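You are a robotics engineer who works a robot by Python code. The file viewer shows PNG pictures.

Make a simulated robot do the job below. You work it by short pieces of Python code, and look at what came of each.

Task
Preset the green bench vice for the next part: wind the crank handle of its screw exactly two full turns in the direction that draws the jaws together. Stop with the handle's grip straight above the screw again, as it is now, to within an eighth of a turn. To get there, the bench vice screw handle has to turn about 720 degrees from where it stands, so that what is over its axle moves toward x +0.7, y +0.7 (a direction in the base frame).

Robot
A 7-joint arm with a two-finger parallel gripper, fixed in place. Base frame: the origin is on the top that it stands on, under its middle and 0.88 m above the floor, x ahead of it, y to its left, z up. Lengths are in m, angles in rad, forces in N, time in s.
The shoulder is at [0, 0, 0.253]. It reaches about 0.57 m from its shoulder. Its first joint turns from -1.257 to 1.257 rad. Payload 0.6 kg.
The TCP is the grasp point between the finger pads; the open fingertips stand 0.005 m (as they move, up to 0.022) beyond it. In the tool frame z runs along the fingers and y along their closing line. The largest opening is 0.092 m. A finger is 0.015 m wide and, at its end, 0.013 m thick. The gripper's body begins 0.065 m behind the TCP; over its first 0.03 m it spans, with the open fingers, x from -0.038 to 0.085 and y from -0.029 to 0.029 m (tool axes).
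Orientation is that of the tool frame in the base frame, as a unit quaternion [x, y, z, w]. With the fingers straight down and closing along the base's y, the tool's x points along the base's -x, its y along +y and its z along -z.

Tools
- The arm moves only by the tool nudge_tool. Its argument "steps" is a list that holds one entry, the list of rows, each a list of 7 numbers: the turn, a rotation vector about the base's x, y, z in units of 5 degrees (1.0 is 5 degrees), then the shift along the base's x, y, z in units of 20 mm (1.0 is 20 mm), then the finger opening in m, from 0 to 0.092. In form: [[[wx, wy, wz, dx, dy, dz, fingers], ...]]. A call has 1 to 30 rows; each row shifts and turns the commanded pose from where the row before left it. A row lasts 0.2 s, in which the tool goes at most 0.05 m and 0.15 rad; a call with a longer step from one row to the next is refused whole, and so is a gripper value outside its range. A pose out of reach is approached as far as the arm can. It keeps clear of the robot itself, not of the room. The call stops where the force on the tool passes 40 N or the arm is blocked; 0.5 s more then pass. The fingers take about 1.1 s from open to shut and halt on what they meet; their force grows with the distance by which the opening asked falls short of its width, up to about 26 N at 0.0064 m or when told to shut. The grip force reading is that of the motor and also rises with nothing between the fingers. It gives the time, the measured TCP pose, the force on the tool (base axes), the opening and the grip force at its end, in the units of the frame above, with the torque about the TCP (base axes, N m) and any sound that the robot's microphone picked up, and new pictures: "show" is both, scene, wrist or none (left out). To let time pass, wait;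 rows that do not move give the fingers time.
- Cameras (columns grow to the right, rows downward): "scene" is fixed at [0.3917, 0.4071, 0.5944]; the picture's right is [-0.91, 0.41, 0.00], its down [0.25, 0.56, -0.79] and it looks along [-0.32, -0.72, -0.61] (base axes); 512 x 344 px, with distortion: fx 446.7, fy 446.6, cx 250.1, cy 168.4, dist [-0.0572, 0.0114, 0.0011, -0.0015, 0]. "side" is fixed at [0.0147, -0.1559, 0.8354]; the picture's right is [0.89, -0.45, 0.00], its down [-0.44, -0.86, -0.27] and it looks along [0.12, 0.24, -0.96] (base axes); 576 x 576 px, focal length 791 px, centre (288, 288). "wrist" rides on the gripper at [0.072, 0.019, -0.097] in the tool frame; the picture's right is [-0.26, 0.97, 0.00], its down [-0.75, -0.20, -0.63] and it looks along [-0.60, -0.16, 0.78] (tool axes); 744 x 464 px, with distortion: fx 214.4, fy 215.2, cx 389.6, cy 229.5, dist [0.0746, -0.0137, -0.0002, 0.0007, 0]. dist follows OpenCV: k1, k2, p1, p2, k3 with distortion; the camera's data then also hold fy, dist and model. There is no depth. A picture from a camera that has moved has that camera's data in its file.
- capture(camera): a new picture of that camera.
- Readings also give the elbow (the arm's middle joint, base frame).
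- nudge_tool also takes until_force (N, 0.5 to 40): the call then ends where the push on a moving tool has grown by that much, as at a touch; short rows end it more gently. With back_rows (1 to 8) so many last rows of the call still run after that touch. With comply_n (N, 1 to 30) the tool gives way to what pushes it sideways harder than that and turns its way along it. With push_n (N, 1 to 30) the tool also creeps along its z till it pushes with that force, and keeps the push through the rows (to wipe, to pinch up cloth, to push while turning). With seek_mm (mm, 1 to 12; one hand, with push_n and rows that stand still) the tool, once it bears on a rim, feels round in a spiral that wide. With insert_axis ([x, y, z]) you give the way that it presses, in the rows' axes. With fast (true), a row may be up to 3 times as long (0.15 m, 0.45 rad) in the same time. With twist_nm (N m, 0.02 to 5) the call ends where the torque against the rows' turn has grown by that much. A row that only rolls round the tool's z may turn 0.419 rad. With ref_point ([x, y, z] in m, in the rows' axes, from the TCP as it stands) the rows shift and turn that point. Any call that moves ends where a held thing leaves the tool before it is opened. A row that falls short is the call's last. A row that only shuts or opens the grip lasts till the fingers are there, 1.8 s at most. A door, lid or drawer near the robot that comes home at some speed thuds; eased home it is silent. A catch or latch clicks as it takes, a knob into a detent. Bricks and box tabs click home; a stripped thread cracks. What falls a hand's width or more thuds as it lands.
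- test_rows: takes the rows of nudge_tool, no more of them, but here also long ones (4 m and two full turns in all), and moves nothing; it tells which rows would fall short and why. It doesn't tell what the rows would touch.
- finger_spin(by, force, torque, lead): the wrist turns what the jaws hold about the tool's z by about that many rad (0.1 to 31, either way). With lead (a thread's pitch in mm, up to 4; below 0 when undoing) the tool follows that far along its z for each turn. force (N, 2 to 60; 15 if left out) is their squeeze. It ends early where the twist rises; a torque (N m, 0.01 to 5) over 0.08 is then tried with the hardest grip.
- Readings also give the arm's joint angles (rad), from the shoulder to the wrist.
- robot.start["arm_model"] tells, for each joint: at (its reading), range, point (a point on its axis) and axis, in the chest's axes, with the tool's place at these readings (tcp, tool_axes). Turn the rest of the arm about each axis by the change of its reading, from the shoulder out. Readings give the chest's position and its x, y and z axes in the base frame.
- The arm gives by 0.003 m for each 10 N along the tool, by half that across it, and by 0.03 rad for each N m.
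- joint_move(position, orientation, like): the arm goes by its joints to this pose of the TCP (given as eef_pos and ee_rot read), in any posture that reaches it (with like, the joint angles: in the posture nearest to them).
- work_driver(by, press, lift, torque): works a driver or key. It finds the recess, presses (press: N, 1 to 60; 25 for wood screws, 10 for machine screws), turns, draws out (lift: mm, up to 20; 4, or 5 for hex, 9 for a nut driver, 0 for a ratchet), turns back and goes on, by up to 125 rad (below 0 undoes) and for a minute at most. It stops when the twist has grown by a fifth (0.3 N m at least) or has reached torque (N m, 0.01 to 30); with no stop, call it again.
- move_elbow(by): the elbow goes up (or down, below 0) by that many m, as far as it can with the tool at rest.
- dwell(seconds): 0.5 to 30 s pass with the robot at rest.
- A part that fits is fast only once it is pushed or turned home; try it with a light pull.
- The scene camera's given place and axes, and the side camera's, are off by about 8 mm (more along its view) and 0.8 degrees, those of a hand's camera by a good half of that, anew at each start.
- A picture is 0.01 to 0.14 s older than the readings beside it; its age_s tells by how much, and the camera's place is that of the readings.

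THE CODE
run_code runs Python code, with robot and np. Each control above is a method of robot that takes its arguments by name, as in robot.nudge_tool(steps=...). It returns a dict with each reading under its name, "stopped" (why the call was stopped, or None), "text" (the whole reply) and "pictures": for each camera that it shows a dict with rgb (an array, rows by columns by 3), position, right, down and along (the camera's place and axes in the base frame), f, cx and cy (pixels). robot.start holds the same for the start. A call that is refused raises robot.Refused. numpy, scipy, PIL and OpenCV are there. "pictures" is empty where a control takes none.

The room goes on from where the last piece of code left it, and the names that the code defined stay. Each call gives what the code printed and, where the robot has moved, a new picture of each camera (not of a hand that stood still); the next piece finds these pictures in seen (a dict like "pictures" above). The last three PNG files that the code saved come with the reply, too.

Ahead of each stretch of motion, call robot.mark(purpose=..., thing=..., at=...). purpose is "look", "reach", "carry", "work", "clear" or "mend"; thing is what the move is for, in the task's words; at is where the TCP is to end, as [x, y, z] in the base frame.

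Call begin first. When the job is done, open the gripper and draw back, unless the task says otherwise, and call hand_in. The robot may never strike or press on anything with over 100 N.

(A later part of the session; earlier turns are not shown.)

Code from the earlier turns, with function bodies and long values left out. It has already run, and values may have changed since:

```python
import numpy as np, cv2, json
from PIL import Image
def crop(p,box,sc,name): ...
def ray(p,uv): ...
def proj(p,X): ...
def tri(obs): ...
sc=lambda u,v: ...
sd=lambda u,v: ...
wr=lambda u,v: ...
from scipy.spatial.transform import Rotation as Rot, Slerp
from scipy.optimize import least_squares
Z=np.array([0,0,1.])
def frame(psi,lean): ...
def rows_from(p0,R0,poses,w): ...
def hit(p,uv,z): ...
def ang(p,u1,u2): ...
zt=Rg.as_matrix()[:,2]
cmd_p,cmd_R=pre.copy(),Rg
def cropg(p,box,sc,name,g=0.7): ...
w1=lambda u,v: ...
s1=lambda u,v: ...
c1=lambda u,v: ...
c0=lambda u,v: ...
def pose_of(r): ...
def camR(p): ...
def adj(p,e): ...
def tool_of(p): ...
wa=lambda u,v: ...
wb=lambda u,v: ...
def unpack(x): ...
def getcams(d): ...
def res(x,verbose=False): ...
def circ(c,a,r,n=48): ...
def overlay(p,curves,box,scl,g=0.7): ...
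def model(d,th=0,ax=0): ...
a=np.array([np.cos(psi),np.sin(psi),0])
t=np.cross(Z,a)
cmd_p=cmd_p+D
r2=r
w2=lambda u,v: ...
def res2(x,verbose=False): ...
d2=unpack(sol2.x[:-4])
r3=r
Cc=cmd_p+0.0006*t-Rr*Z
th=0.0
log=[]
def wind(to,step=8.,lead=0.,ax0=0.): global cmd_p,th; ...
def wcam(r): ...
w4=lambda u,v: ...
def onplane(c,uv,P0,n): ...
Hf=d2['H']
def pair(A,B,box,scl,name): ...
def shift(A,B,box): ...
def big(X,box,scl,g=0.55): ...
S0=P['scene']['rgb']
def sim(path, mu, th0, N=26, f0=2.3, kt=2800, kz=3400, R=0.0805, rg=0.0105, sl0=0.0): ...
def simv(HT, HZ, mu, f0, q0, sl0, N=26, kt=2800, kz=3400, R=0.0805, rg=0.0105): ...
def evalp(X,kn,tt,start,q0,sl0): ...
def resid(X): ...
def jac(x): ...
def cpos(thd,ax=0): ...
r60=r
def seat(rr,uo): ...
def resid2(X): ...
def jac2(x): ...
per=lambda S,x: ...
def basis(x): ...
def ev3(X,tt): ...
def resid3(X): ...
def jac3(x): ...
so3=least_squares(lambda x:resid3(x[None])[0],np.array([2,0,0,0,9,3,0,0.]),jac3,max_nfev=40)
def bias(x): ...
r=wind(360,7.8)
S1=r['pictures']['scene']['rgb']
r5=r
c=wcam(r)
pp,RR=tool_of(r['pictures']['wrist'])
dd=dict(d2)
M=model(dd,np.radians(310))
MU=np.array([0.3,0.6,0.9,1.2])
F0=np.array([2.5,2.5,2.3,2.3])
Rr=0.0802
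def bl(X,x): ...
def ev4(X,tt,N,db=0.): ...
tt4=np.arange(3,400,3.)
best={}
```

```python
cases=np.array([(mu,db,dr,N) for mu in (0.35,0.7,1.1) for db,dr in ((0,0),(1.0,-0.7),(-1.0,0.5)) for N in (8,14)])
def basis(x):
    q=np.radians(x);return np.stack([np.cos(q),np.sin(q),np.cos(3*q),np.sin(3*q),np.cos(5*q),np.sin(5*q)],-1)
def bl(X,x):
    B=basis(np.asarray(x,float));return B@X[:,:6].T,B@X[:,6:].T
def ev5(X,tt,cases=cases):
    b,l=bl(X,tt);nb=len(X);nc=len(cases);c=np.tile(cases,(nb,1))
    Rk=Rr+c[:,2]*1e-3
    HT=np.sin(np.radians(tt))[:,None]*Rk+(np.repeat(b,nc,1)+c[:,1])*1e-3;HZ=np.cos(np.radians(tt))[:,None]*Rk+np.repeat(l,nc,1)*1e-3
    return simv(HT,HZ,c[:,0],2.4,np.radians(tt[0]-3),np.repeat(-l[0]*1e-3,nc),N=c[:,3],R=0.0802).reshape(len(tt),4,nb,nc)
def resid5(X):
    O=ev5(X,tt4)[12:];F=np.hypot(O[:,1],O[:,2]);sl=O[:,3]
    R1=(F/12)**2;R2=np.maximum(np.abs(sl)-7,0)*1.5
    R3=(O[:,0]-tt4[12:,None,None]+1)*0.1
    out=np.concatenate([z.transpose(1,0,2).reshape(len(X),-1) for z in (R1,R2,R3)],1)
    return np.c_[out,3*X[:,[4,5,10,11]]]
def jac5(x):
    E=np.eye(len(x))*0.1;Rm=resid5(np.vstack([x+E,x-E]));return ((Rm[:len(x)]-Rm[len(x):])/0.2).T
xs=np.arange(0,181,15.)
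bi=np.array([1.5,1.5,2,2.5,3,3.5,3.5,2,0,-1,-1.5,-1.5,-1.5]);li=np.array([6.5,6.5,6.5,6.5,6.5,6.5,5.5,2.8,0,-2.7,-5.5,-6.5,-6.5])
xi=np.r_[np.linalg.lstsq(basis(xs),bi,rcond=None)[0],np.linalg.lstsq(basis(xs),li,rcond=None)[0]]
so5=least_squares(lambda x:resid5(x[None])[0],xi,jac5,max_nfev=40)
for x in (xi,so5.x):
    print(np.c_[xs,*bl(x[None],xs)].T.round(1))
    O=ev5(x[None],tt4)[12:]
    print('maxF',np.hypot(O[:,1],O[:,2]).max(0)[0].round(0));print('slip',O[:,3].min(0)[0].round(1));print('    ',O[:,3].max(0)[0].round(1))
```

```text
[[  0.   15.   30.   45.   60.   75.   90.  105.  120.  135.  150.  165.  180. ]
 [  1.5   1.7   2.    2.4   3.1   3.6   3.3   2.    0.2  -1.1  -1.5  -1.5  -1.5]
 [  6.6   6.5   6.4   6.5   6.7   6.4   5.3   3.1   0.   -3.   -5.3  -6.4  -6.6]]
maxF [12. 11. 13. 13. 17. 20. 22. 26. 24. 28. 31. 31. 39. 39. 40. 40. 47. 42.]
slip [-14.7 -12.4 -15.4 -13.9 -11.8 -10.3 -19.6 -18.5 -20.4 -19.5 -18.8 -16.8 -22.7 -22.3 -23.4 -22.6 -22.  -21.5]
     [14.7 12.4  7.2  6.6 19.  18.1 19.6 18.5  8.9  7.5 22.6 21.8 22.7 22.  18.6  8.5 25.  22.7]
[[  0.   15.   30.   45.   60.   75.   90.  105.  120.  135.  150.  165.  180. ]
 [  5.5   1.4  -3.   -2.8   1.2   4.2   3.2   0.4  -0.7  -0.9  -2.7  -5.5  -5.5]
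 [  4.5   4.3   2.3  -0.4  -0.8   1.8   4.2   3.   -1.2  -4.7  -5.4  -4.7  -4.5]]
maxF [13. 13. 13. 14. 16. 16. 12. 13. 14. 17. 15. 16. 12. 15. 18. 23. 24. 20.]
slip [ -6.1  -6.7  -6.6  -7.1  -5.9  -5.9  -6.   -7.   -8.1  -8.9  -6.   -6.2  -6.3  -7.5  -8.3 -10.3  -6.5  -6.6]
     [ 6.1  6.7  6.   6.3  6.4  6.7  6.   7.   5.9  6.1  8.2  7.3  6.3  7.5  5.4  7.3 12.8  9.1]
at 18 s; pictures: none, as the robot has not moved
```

```python
def mk(lim,w5,w3):
    def rs(X):
        O=ev5(X,tt4)[12:];F=np.hypot(O[:,1],O[:,2]);sl=O[:,3]
        R1=(F/12)**2;R2=np.maximum(np.abs(sl)-lim,0)*1.5
        R3=(O[:,0]-tt4[12:,None,None]+1)*0.1
        out=np.concatenate([z.transpose(1,0,2).reshape(len(X),-1) for z in (R1,R2,R3)],1)
        return np.c_[out,w5*X[:,[4,5,10,11]],w3*X[:,[2,3,8,9]]]
    def jc(x):
        E=np.eye(len(x))*0.15;Rm=rs(np.vstack([x+E,x-E]));return ((Rm[:len(x)]-Rm[len(x):])/0.3).T
    return rs,jc
x3=np.r_[so3.x[:4],0,0,so3.x[4:]*0.8,0,0];cand={}
for key in ((7.5,10,3),(8.5,10,3),(7.5,20,8)):
    rs,jc=mk(*key);sx=least_squares(lambda x:rs(x[None])[0],x3,jc,max_nfev=30);x=sx.x;cand[key]=x
    print(key,x.round(2));print(np.c_[xs,*bl(x[None],xs)].T.round(1))
    O=ev5(x[None],tt4)[12:]
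    print('maxF',np.hypot(O[:,1],O[:,2]).max(0)[0].round(0));print('slip',O[:,3].min(0)[0].round(1));print('    ',O[:,3].max(0)[0].round(1))
```

```text
(7.5, 10, 3) [ 2.77  0.66 -0.49  1.04 -0.08 -1.08  2.92  0.61 -2.14 -2.75  0.71 -0.7 ]
[[  0.   15.   30.   45.   60.   75.   90.  105.  120.  135.  150.  165.  180. ]
 [  2.2   2.2   3.3   4.3   3.3   0.6  -1.5  -1.4  -0.3  -0.4  -1.6  -2.4  -2.2]
 [  1.5  -1.   -0.9   2.    5.1   5.3   2.7  -0.6  -2.8  -4.1  -4.7  -3.9  -1.5]]
maxF [ 8.  8. 10. 11. 10. 10.  9. 11. 16. 17. 11. 12. 13. 16. 21. 23. 14. 18.]
slip [ -7.2  -7.1  -7.1  -7.1  -6.8  -6.6  -7.5  -7.5  -8.4  -8.8  -7.6  -7.   -8.2  -8.5  -9.7 -10.4  -8.   -7.6]
     [ 7.2  7.1  5.7  6.4  8.9  8.8  7.5  7.5  6.6  7.1  9.8  9.3  8.2  8.5  7.5  8.1 10.3 10.3]
(8.5, 10, 3) [ 1.73  0.31 -0.13  0.39  0.08 -0.6   6.35  1.1  -1.49 -0.78  0.27 -0.2 ]
[[  0.   15.   30.   45.   60.   75.   90.  105.  120.  135.  150.  165.  180. ]
 [  1.7   1.4   1.7   2.2   1.8   0.5  -0.7  -0.8  -0.3  -0.3  -1.2  -1.8  -1.7]
 [  5.1   4.7   4.9   5.7   5.9   4.5   1.7  -1.4  -3.7  -5.   -5.6  -5.6  -5.1]]
maxF [ 6.  7. 11. 13.  8.  8. 10. 12. 17. 18. 11. 12. 14. 17. 22. 25. 15. 18.]
slip [ -7.5  -7.6  -7.8  -8.6  -7.3  -7.3  -8.2  -8.9 -10.  -10.3  -7.4  -7.9  -9.3 -10.1 -11.2 -12.1  -7.8  -8.5]
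     [ 7.5  7.6  6.9  7.3 10.   9.6  8.2  8.9  7.8  8.4 10.6 10.1  9.3 10.1  8.9  9.9 11.1 10.9]
(7.5, 20, 8) [-1.46  1.   -0.5   0.99  0.24 -0.42  4.96  4.24 -0.72 -0.47  0.24 -0.1 ]
[[  0.   15.   30.   45.   60.   75.   90.  105.  120.  135.  150.  165.  180. ]
 [ -1.7  -1.1  -0.2   0.9   1.1   0.4  -0.4  -0.1   1.3   2.5   2.7   2.3   1.7]
 [  4.5   5.    5.7   6.6   7.1   6.4   4.6   2.4   0.4  -1.1  -2.5  -3.7  -4.5]]
maxF [ 7.  8. 13. 13.  8.  9. 10. 13. 17. 20. 11. 14. 14. 18. 24. 27. 16. 19.]
slip [ -7.2  -7.2  -7.9  -8.2  -6.7  -6.6  -7.8  -8.6  -9.5 -10.4  -7.1  -7.4  -8.8  -9.9 -11.3 -12.1  -7.5  -8.2]
     [ 7.2  7.2  6.4  6.8  9.8  9.4  7.8  8.6  7.4  8.3 10.4  9.9  8.8  9.9  8.4  9.3 11.  10.5]
at 18 s; pictures: none, as the robot has not moved
```

```python
xP=0.65*cand[(7.5,10,3)]+0.35*cand[(8.5,10,3)]
O=ev5(xP[None],tt4)
print('maxF',np.hypot(O[12:,1],O[12:,2]).max(0)[0].round(0));print('slip',O[12:,3].min(0)[0].round(1));print('    ',O[12:,3].max(0)[0].round(1))
print('at 309',O[tt4==309][0,:,0].mean(1),bl(xP[None],np.array([309.])))
Rnow=Rot.from_quat(r5['ee_rot']);Rfree=Rot.from_quat(r2['ee_rot'])
pp,RR=tool_of(r5['pictures']['wrist'])
gpt=pp+RR.apply([-0.0082,-0.0008,-0.0268])
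goal=gpt-0.012*zt
D=goal-pp; D=D+0.001*t   # the hand springs back a little when the side load goes
print('D a,t,z',D@np.stack([a,t,Z],1))
drv=(Rfree*Rnow.inv()).as_rotvec()
du=np.array([0.2,0.35,0.3,0.15])
rows=[[0,0,0,0,0,0,0.036]]+[[float(x) for x in (*(np.degrees(drv)/5*k),*(D/0.02*k),0.036)] for k in du]
robot.mark(purpose='mend',thing='grip of the vice crank handle',at=[float(x) for x in goal])
r=robot.nudge_tool(steps=[rows],show='both');print(r['text']);r6=r
cropg(r['pictures']['wrist'],(260,110,560,370),4,'a.png')
```

```text
maxF [ 6.  7. 10. 12.  8. 10.  8. 11. 16. 17. 13. 12. 12. 17. 20. 24. 14. 17.]
slip [ -8.   -7.9  -8.3  -7.8  -7.5  -7.3  -8.6  -8.3  -8.8  -9.3  -8.1  -7.7  -9.2  -9.  -10.  -10.9  -8.6  -8.3]
     [ 8.   7.9  5.9  6.4 10.4 10.   8.6  8.3  6.6  7.3 11.  10.7  9.2  9.   7.3  8.3 11.7 11.3]
at 309 [308.40531262   2.05664985   3.51094055  -3.56237042] (array([[0.17953053]]), array([[3.97360083]]))
D a,t,z [0.00545626 0.00222265 0.03925419]
time_s: 19.9
eef_pos: [0.1771, -0.0566, 0.1037]
ee_rot: [0.911, -0.374, -0.161, -0.062]
force: [-0.1, -0.3, 0.4]
wrist_torque: [-0.02, 0.01, -0.02]
width: 0.0362
grip_force: 0.1
joint angles: [0.791, 0.518, 0.483, 1.993, 0.164, 0.993, -2.813]
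elbow: [0.0883, -0.0706, 0.4114]
joints allow a turn about the tool's z of: [6.109, -0.175]
chest position: [-0.0007, 0.0001, 0.2531]
chest axes: [[1.0, 0.0, 0.0], [0.0, 1.0, 0.0], [0.0, 0.0, 1.0]]
stops so far: 1, the hardest at 45 N
at 20 s; pictures: scene, wrist, side, a.png
```

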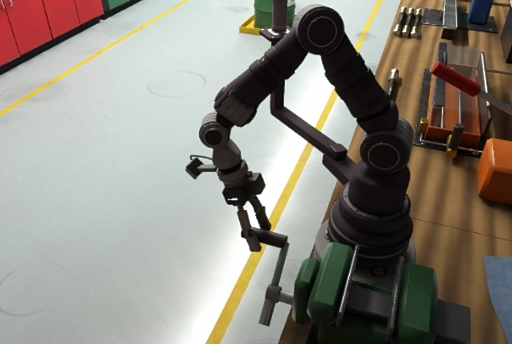

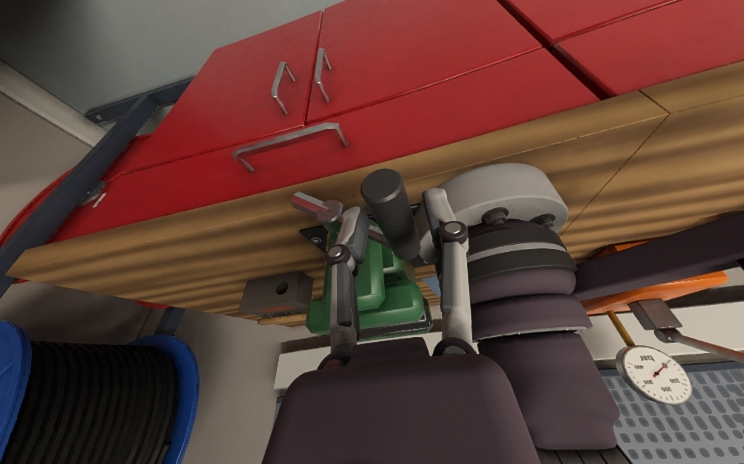

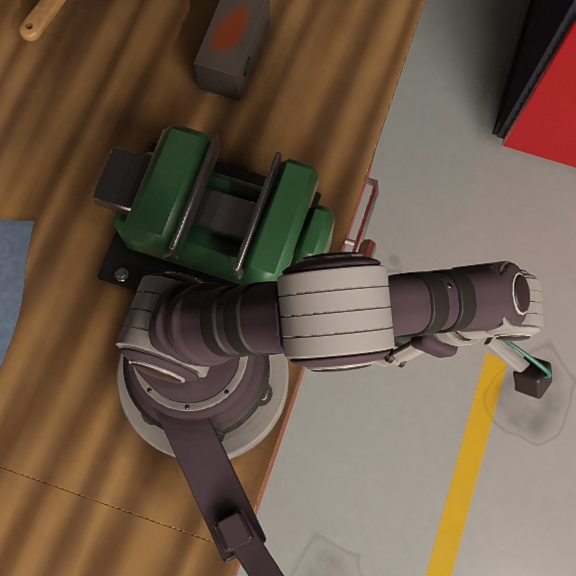

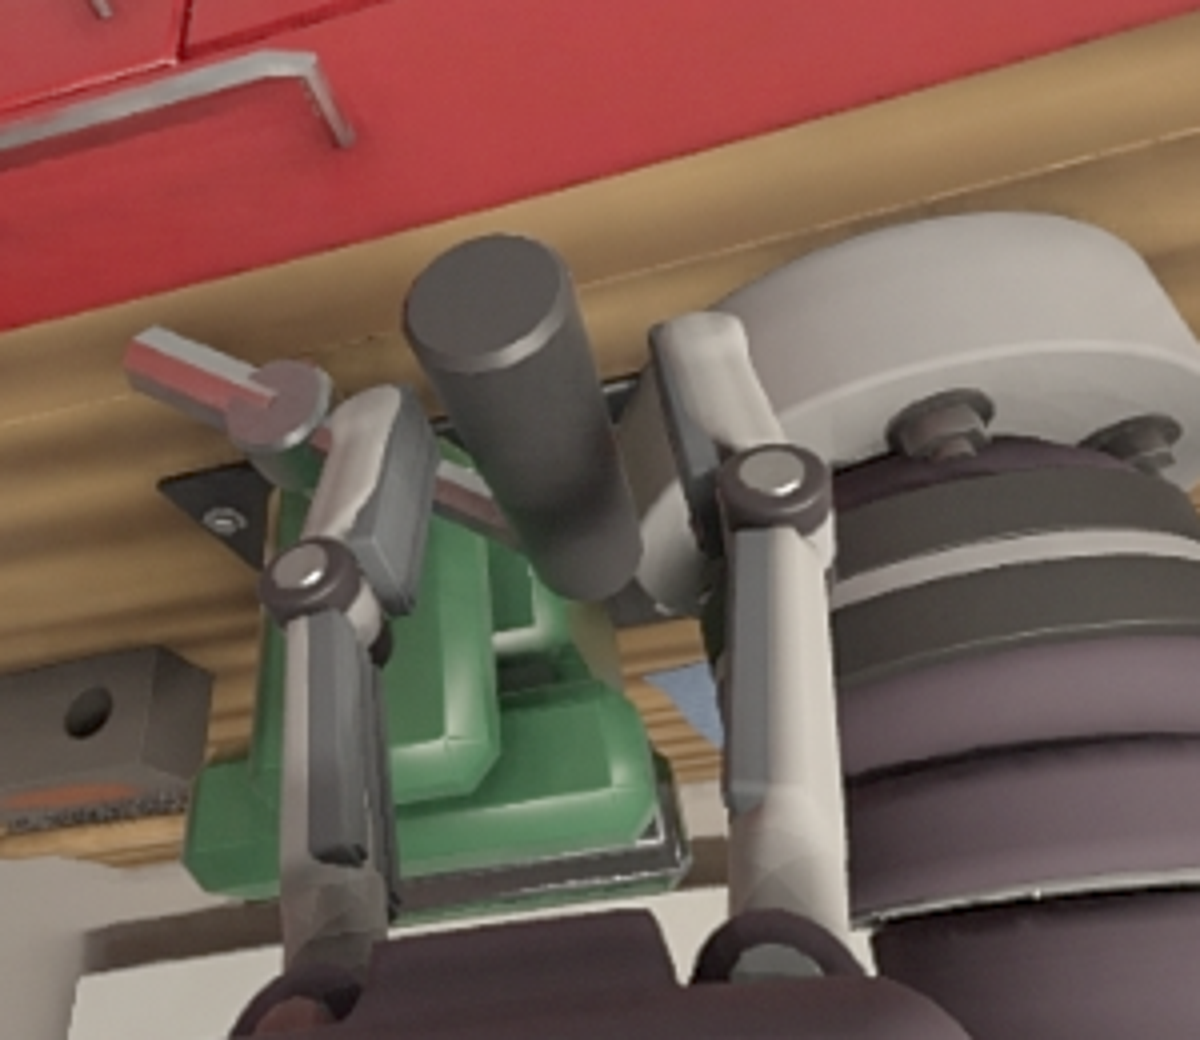

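```python
B3=np.stack([a,t,Z],1)
def rel(rr,uo,uh):
    c=wcam(rr);pp,RR=tool_of(rr['pictures']['wrist'])
    Go=onplane(c,uo,Hf+d2['g1']*a,a);Hh=onplane(c,uh,Hf+0.0088*a,a)
    g=RR.inv().apply(Go-0.029*a-pp)
    print('grip',((Go-Hf)@B3).round(4),'hub',((Hh-Hf)@B3).round(4),'tool',((pp-Hf)@B3).round(4),'eef',((np.array(rr['eef_pos'])-Hf)@B3).round(4),'grip in tool',g.round(4),'g0',round(g[2]+0.364*g[0],4),
      'R',np.hypot((Go-Hh)@t,(Go-Hh)[2]).round(4),'ang',(np.degrees(np.arctan2((Go-Hh)@t,(Go-Hh)[2]))%360).round(1))
rel(r2,w2(393,327),w2(476,210));rel(r60,w4(485,368),w4(926,308));rel(log[1][1],w4(483,392),(542,357));rel(r5,w4(487,580),w4(238,547));rel(r6,w4(486,299),w4(277,403))
print('old centre',((Cc-Hf)@B3).round(4))
```

```text
grip [0.0732 0.0007 0.0811] hub [0.0088 0.     0.0009] tool [0.0452 0.     0.0835] eef [0.0458 0.0011 0.0814] grip in tool [-0.0001 -0.0007  0.0026] g0 0.0026 R 0.0802 ang 0.5
grip [0.0732 0.0681 0.0443] hub [0.0088 0.0001 0.0009] tool [0.045  0.0684 0.0425] eef [0.0447 0.0695 0.041 ] grip in tool [-0.0013  0.0003 -0.0014] g0 -0.0019 R 0.0806 ang 57.4
grip [ 0.0732  0.0566 -0.0556] hub [0.0088 0.0008 0.0014] tool [ 0.0441  0.0566 -0.0612] eef [ 0.0463  0.0584 -0.0622] grip in tool [-0.0018  0.0001 -0.0053] g0 -0.006 R 0.0797 ang 135.6
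grip [ 0.0732 -0.0636  0.05  ] hub [0.0088 0.0011 0.0003] tool [ 0.0428 -0.0649  0.022 ] eef [ 0.0451 -0.0643  0.0221] grip in tool [-0.0082 -0.0008 -0.0268] g0 -0.0298 R 0.0816 ang 307.6
grip [ 0.0732 -0.0636  0.0491] hub [0.0088 0.0003 0.0016] tool [ 0.0497 -0.0638  0.0618] eef [ 0.0515 -0.0631  0.0608] grip in tool [-0.0008 -0.0002  0.0138] g0 0.0135 R 0.0796 ang 306.6
old centre [0.0461 0.0031 0.0021]
at 20 s; pictures: none, as the robot has not moved
```

```python
cmd_p=tool_of(r6['pictures']['wrist'])[0].copy()      # commanded pose, re-anchored in the hand camera's terms
Cc=cmd_p+0.0641*t-0.0548*Z
D=-0.004*Z
robot.mark(purpose='mend',thing='grip of the vice crank handle',at=[float(x) for x in cmd_p+D])
GW=0.018
r=robot.nudge_tool(steps=[[[0,0,0,*[float(x) for x in D/0.02],0.029],[0,0,0,0,0,0,GW]]],show='both');print(r['text']);r7=r
cmd_p=cmd_p+D
cropg(r['pictures']['wrist'],(260,110,560,370),4,'a.png')
```

```text
time_s: 20.8
eef_pos: [0.1765, -0.0554, 0.1004]
ee_rot: [0.91, -0.377, -0.161, -0.064]
force: [-0.9, 0.5, 2.7]
wrist_torque: [-0.02, -0.02, 0.0]
width: 0.0213
grip_force: 12.7
joint angles: [0.791, 0.532, 0.48, 1.995, 0.164, 0.979, -2.808]
elbow: [0.0872, -0.0697, 0.4053]
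joints allow a turn about the tool's z of: [6.109, -0.175]
chest position: [-0.0007, 0.0001, 0.2531]
chest axes: [[1.0, 0.0, 0.0], [0.0, 1.0, 0.0], [0.0, 0.0, 1.0]]
stops so far: 1, the hardest at 45 N
at 21 s; pictures: scene, wrist, side, a.png
```

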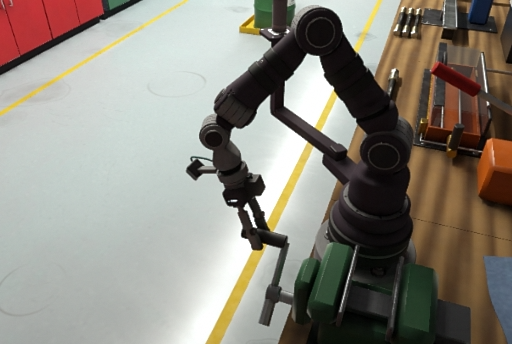

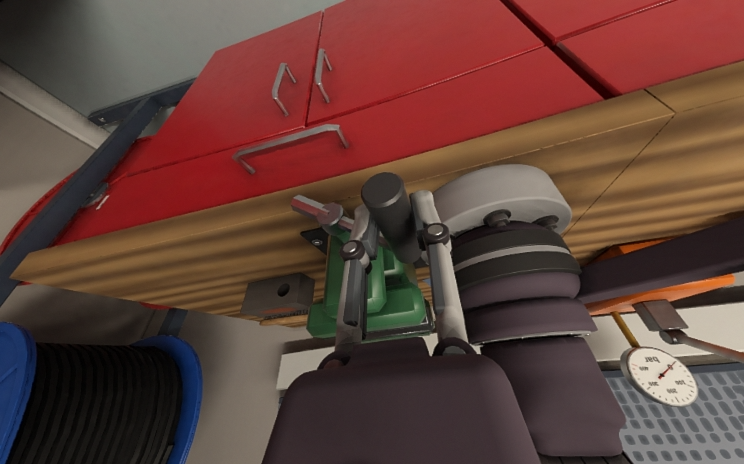

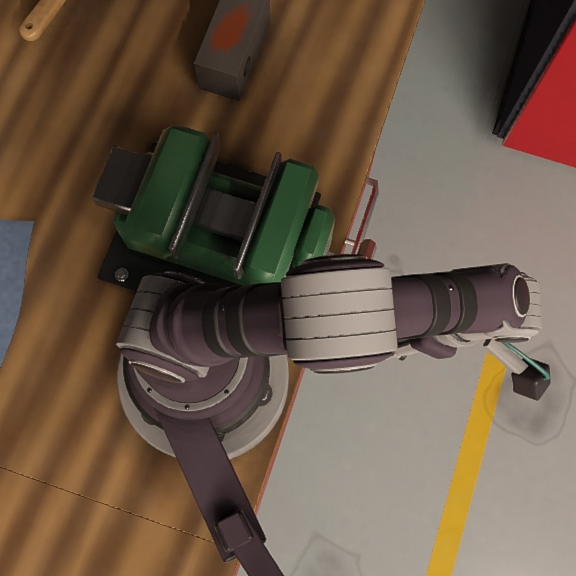

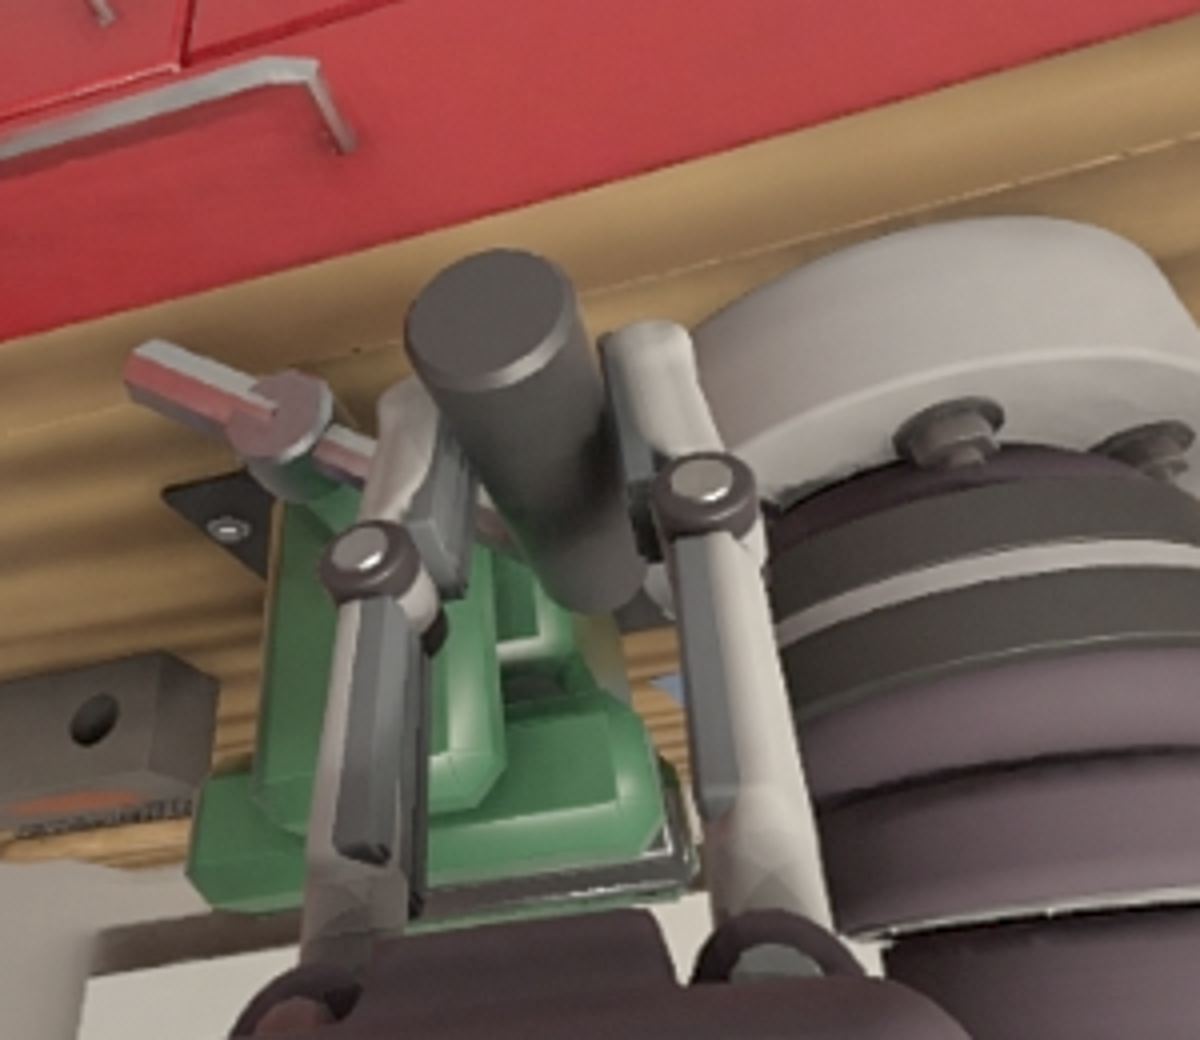

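```python
rel(r7,w4(488,315),w4(279,414))
def bias(x):
    b,l=bl(xP[None],np.array([x]));return float(b[0,0])*1e-3,float(l[0,0])*1e-3
def wind(to,step=7.5):
    global th,cmd_p
    n=int(np.ceil(abs(to-th)/step))+1
    v=np.ones(n);v[0]=v[-1]=0.5
    ths=th+(to-th)*np.cumsum(v)/v.sum()
    tgt=np.array([cpos(x) for x in ths])
    rows=rows_from(cmd_p,cmd_R,[(p,cmd_R) for p in tgt],GW)
    print(robot.test_rows(steps=[rows])['text'])
    robot.mark(purpose='work',thing='crank handle of the vice screw',at=[float(x) for x in tgt[-1]])
    r=robot.nudge_tool(steps=[rows],show='both');print(r['text'])
    if r['stopped'] is None: th=to;cmd_p=tgt[-1]
    q=np.radians(to);er=np.sin(q)*t+np.cos(q)*Z;et=np.cos(q)*t-np.sin(q)*Z
    F=np.array(r['force']);T=np.array(r['wrist_torque'])
    print('stopped',r['stopped'],'F rad/tan/ax',np.round([F@er,F@et,F@a],1),'T a/t/z',np.round([T@a,T@t,T[2]],2))
    log.append((to,r));cropg(r['pictures']['wrist'],(260,110,560,370),4,'a.png')
    return r
th=307.
print('start offset',((cpos(307)-cmd_p)@B3).round(4))
r=wind(500)
```

```text
grip [ 0.0732 -0.0639  0.0482] hub [0.0088 0.0002 0.0011] tool [ 0.0496 -0.0638  0.0583] eef [ 0.0502 -0.0627  0.0575] grip in tool [-0.0016  0.0001  0.0113] g0 0.0107 R 0.0796 ang 306.4
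start offset [-0.      0.0002  0.0013]
every row is in reach
time_s: 26.7
eef_pos: [0.2593, 0.0259, -0.0155]
ee_rot: [0.91, -0.375, -0.162, -0.065]
force: [-2.6, 0.1, 4.5]
wrist_torque: [-0.02, 0.04, 0.01]
width: 0.0213
grip_force: 12.1
joint angles: [0.278, 1.211, 0.372, 1.405, 0.188, 0.826, -2.574]
elbow: [0.1776, -0.0417, 0.3013]
joints allow a turn about the tool's z of: [6.283, -1.396]
chest position: [-0.0007, 0.0001, 0.2531]
chest axes: [[1.0, 0.0, 0.0], [0.0, 1.0, 0.0], [0.0, 0.0, 1.0]]
stops so far: 1, the hardest at 45 N
stopped None F rad/tan/ax [-4.6 -1.5 -1.9] T a/t/z [-0.04  0.01  0.01]
at 27 s; pictures: scene, wrist, side, a.png
```

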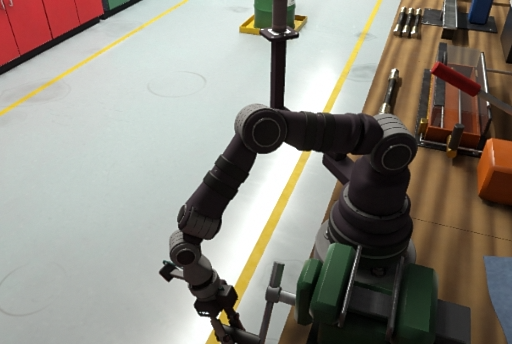

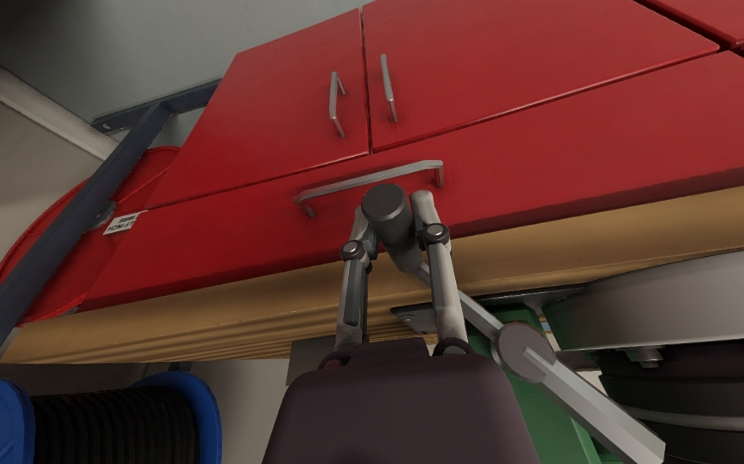

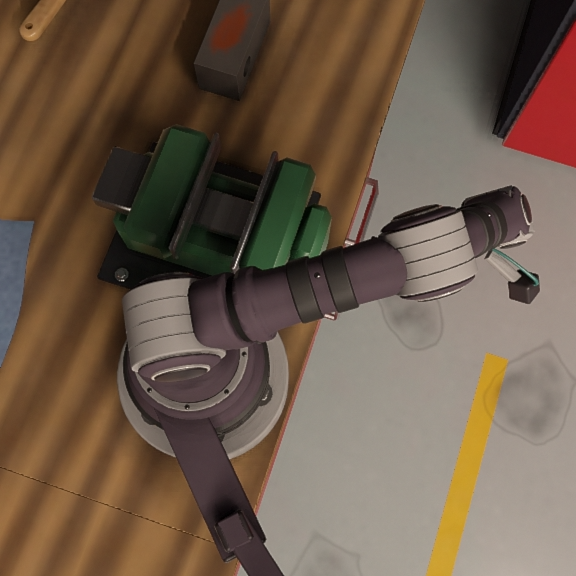

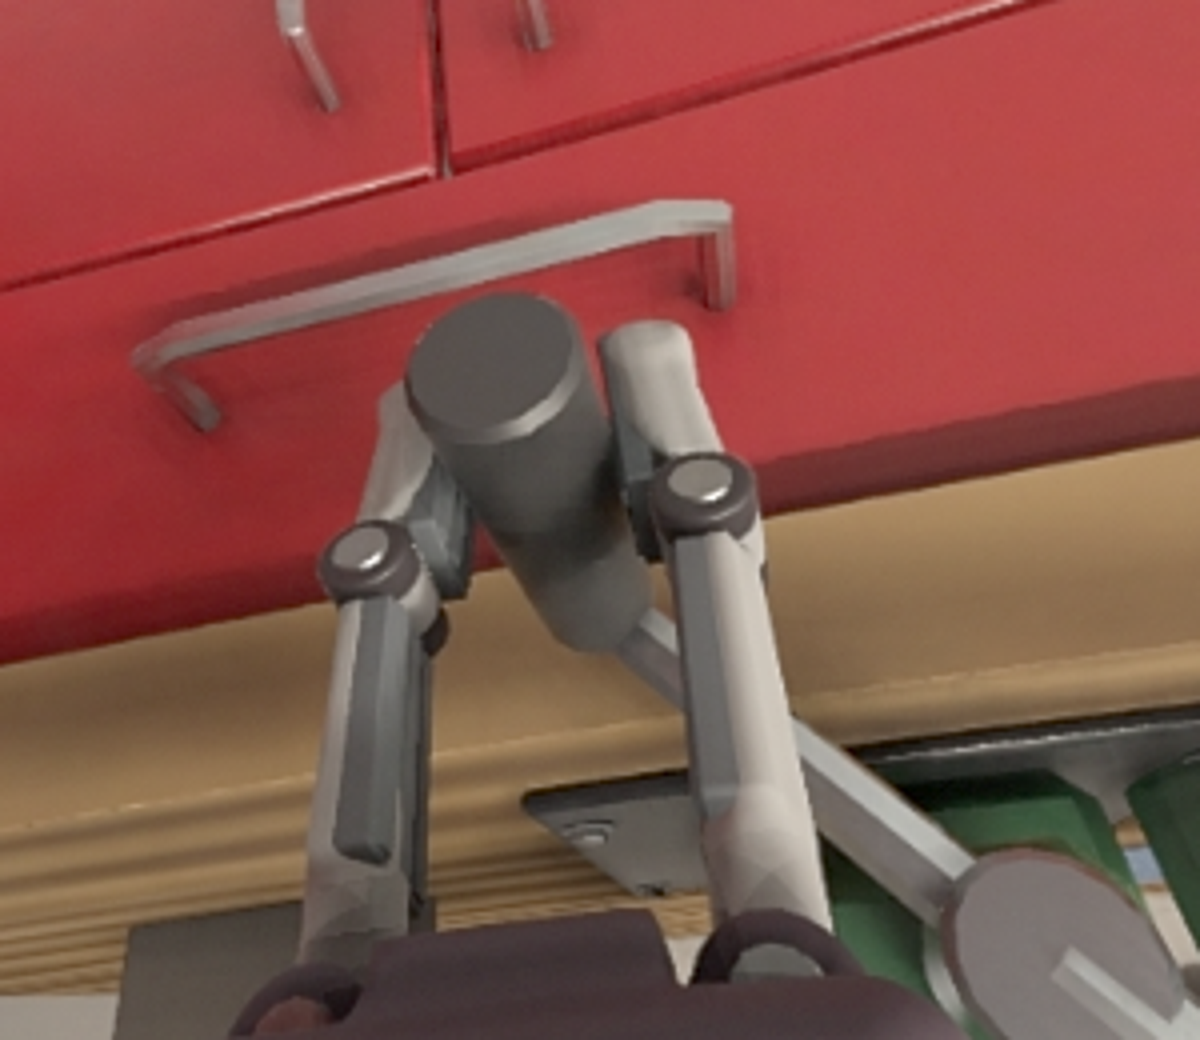

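```python
rel(r,w4(492,362),(525.5,351.5))
print('jaw',shift(S0,r['pictures']['scene']['rgb'],(318,240,358,310)))
```

```text
grip [ 0.0732  0.0521 -0.0606] hub [0.0088 0.0007 0.0014] tool [ 0.0488  0.0523 -0.0585] eef [ 0.0517  0.0533 -0.0584] grip in tool [-0.0035  0.0002  0.0035] g0 0.0023 R 0.0805 ang 140.3
jaw (array([-4.26, -2.98]), 0.53)
at 27 s; pictures: none, as the robot has not moved
```

```python
r=wind(640)
```

```text
every row is in reach
time_s: 31.1
eef_pos: [0.168, -0.0651, 0.0622]
ee_rot: [0.91, -0.377, -0.16, -0.062]
force: [-2.5, 1.7, -3.2]
wrist_torque: [-0.08, 0.02, -0.08]
width: 0.0213
grip_force: 11.1
joint angles: [0.695, 0.649, 0.283, 2.026, 0.087, 0.813, -2.85]
elbow: [0.1051, -0.0797, 0.3914]
joints allow a turn about the tool's z of: [6.109, -0.175]
chest position: [-0.0007, 0.0001, 0.2531]
chest axes: [[1.0, 0.0, 0.0], [0.0, 1.0, 0.0], [0.0, 0.0, 1.0]]
stops so far: 1, the hardest at 45 N
stopped None F rad/tan/ax [-0.  -3.2 -3. ] T a/t/z [-0.07 -0.04 -0.08]
at 31 s; pictures: scene, wrist, side, a.png
```

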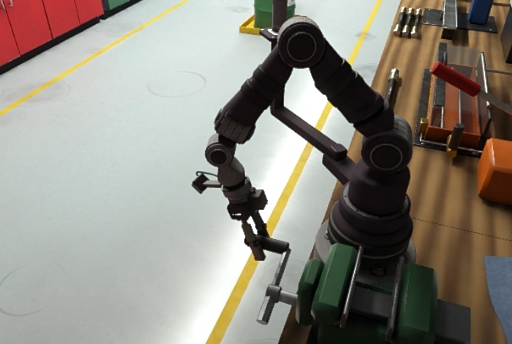

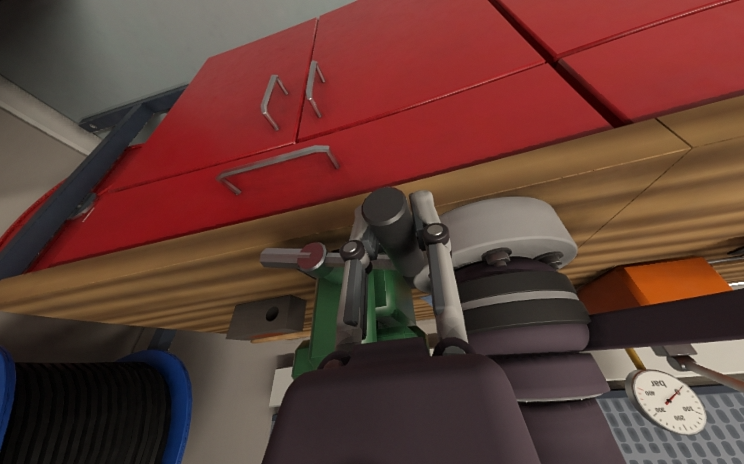

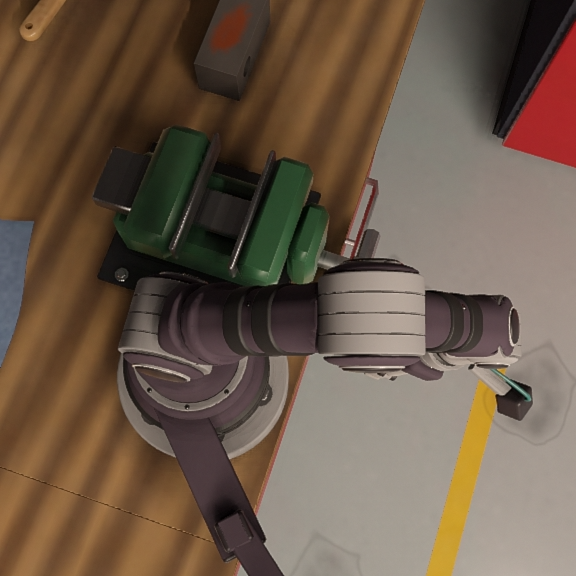

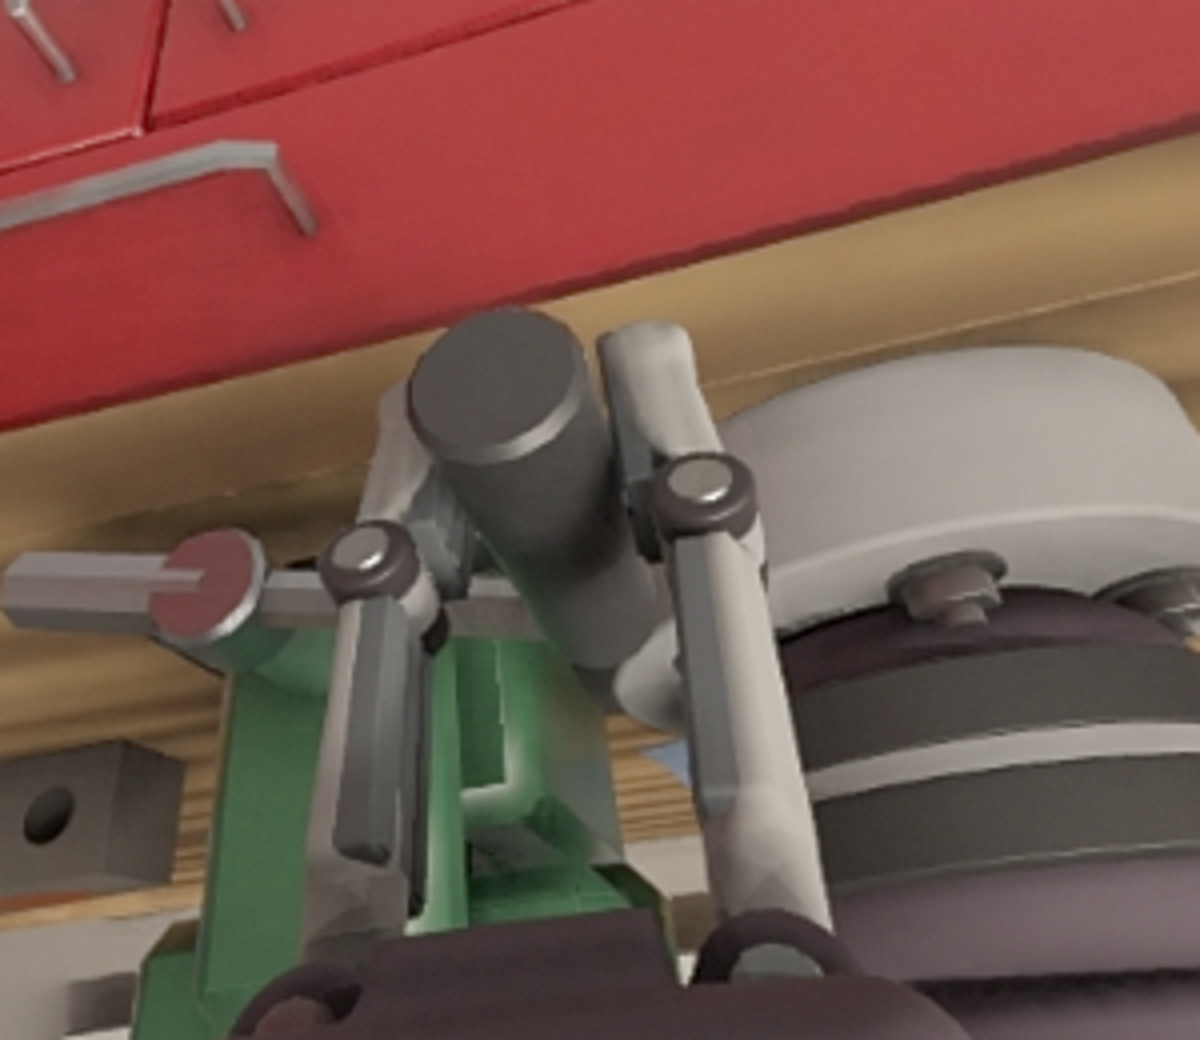

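```python
rel(r,w4(495,379),w4(201,582))
print(bias(720))
r=wind(720)
pair(S0,r['pictures']['scene']['rgb'],(200,235,480,344),5,'b.png')
```

```text
grip [ 0.0732 -0.0766  0.0187] hub [ 0.0088  0.0019 -0.0003] tool [ 0.0494 -0.0763  0.0187] eef [ 0.051  -0.0756  0.0193] grip in tool [-0.0048  0.0003  0.0018] g0 0.0 R 0.0808 ang 283.6
(0.0020148810156787804, 0.0027633123582724906)
every row is in reach
time_s: 33.9
eef_pos: [0.2225, -0.0094, 0.1327]
ee_rot: [0.911, -0.375, -0.162, -0.062]
force: [-2.1, -2.5, 2.6]
wrist_torque: [-0.09, 0.11, 0.02]
width: 0.0207
grip_force: 10.4
joint angles: [0.545, 0.541, 0.466, 1.756, 0.065, 1.173, -2.519]
elbow: [0.107, -0.05, 0.407]
joints allow a turn about the tool's z of: [6.109, -1.222]
chest position: [-0.0007, 0.0001, 0.2531]
chest axes: [[1.0, 0.0, 0.0], [0.0, 1.0, 0.0], [0.0, 0.0, 1.0]]
stops so far: 1, the hardest at 45 N
stopped None F rad/tan/ax [ 2.6 -3.3  0.3] T a/t/z [-0.14  0.01  0.02]
at 34 s; pictures: scene, wrist, side, a.png, b.png
```

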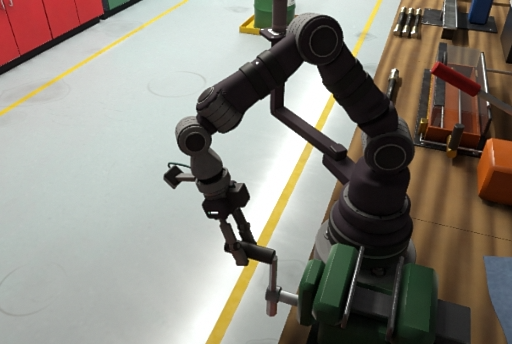

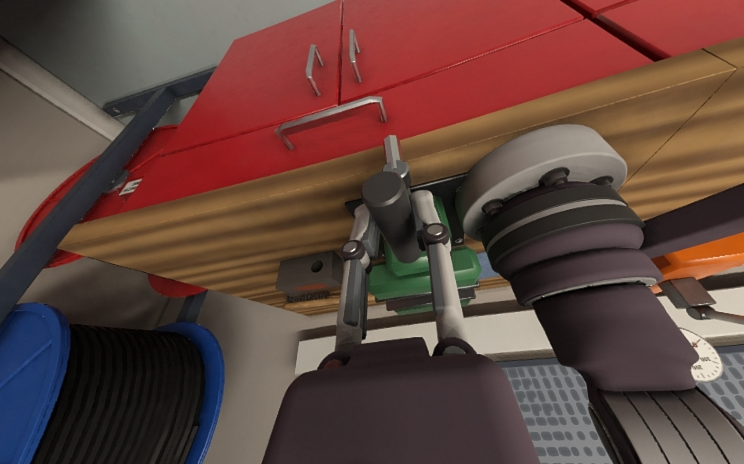

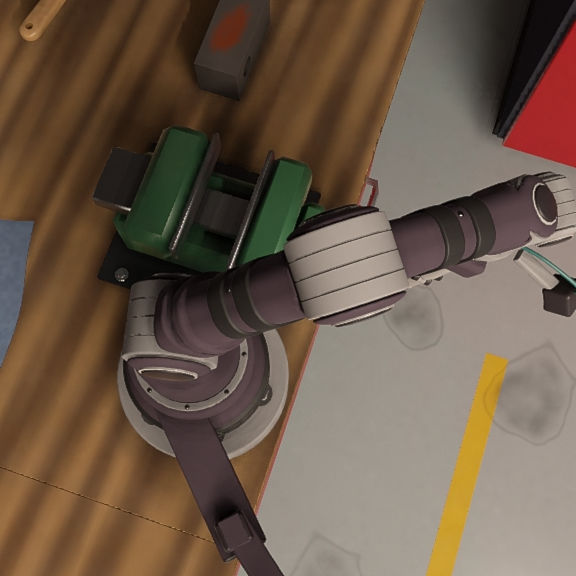

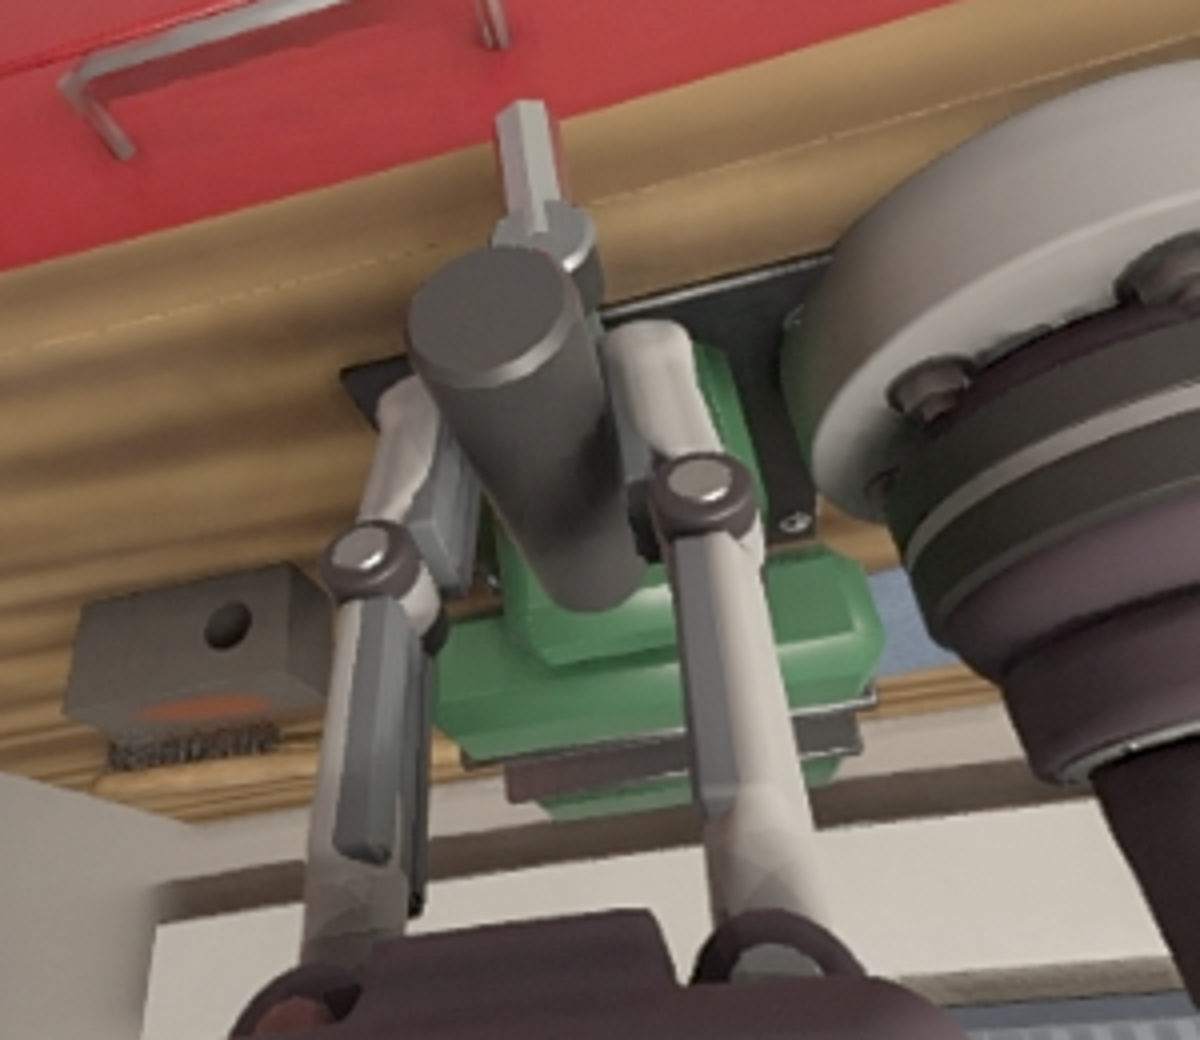

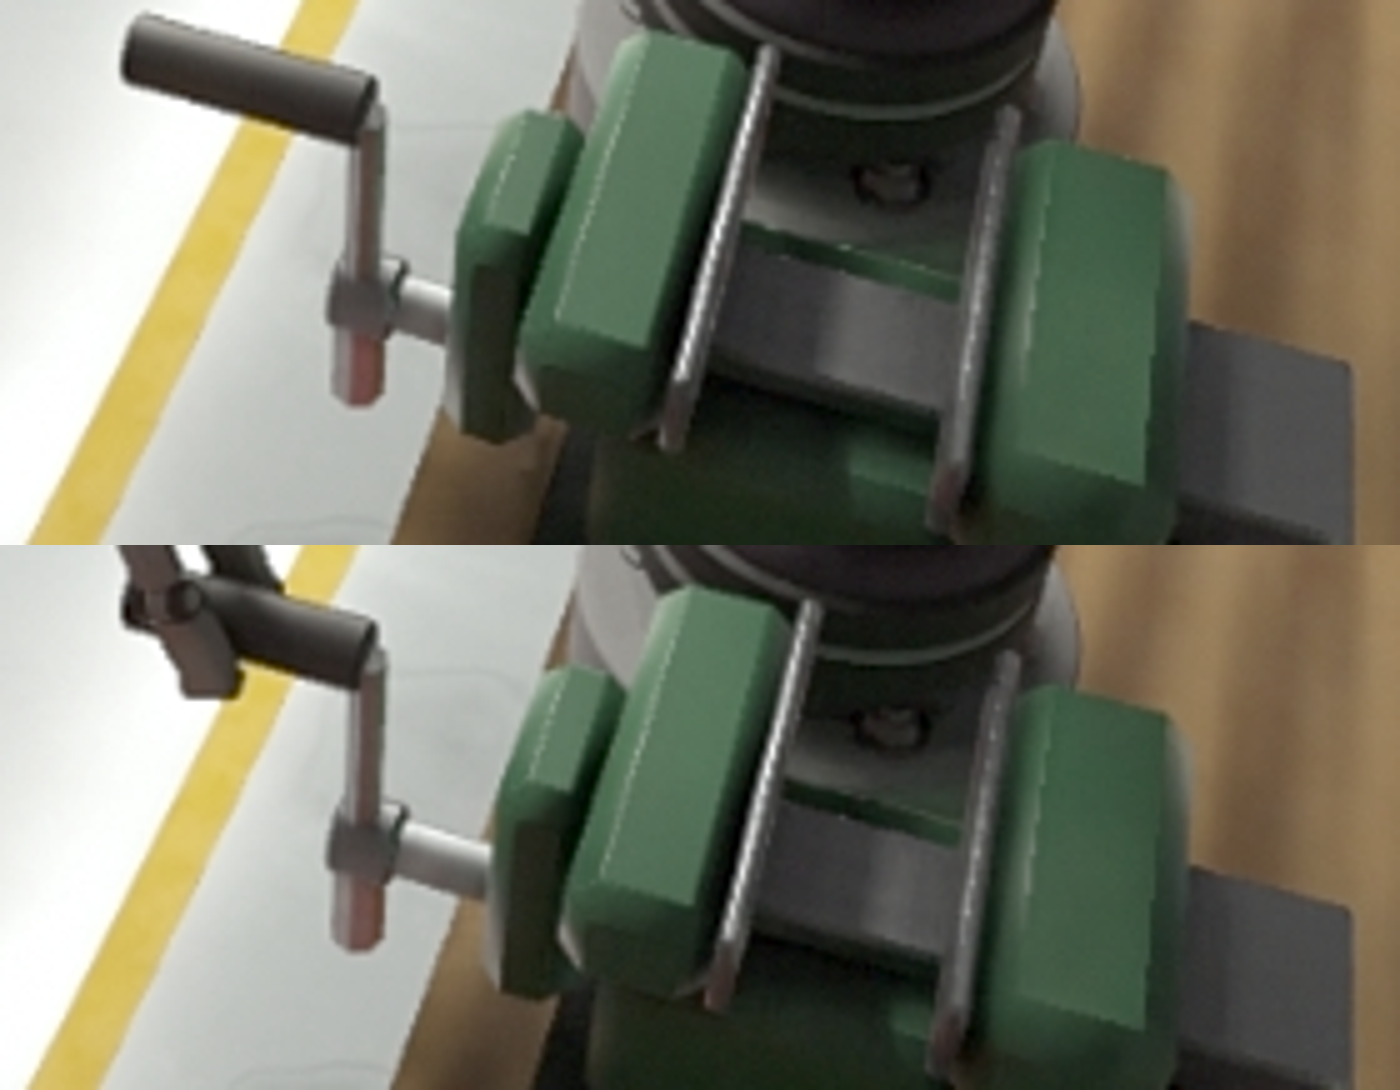

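```python
D=-0.10*zt
du=np.array([0.06,0.14,0.2,0.22,0.2,0.13,0.05])
ws=np.linspace(0.05,0.09,len(du))
rows=[[0,0,0,0,0,0,0.042]]+[[0,0,0,*[float(x) for x in D/0.02*k],float(w)] for k,w in zip(du,ws)]
print(robot.test_rows(steps=[rows])['text'])
robot.mark(purpose='clear',thing='grip of the vice crank handle',at=[float(x) for x in cmd_p+D])
r=robot.nudge_tool(steps=[rows],show='both');print(r['text'])
S1=r['pictures']['scene']['rgb']
print('grip shift against the start, px',shift(S0,S1,(220,233,282,270)))
pair(S0,S1,(200,235,480,344),5,'b.png')
```

```text
every row is in reach
time_s: 36.6
eef_pos: [0.2477, -0.0343, 0.2263]
ee_rot: [0.91, -0.377, -0.158, -0.065]
force: [0.1, 0.0, 0.1]
wrist_torque: [-0.03, -0.02, 0.0]
width: 0.0896
grip_force: 0.0
joint angles: [0.52, 0.524, 0.417, 1.243, 0.023, 1.691, -2.505]
elbow: [0.1035, -0.045, 0.4085]
joints allow a turn about the tool's z of: [2.269, -1.745]
chest position: [-0.0007, 0.0001, 0.2531]
chest axes: [[1.0, 0.0, 0.0], [0.0, 1.0, 0.0], [0.0, 0.0, 1.0]]
stops so far: 1, the hardest at 45 N
grip shift against the start, px (array([-0.11,  0.2 ]), 1.0)
at 37 s; pictures: scene, wrist, side, b.png
```

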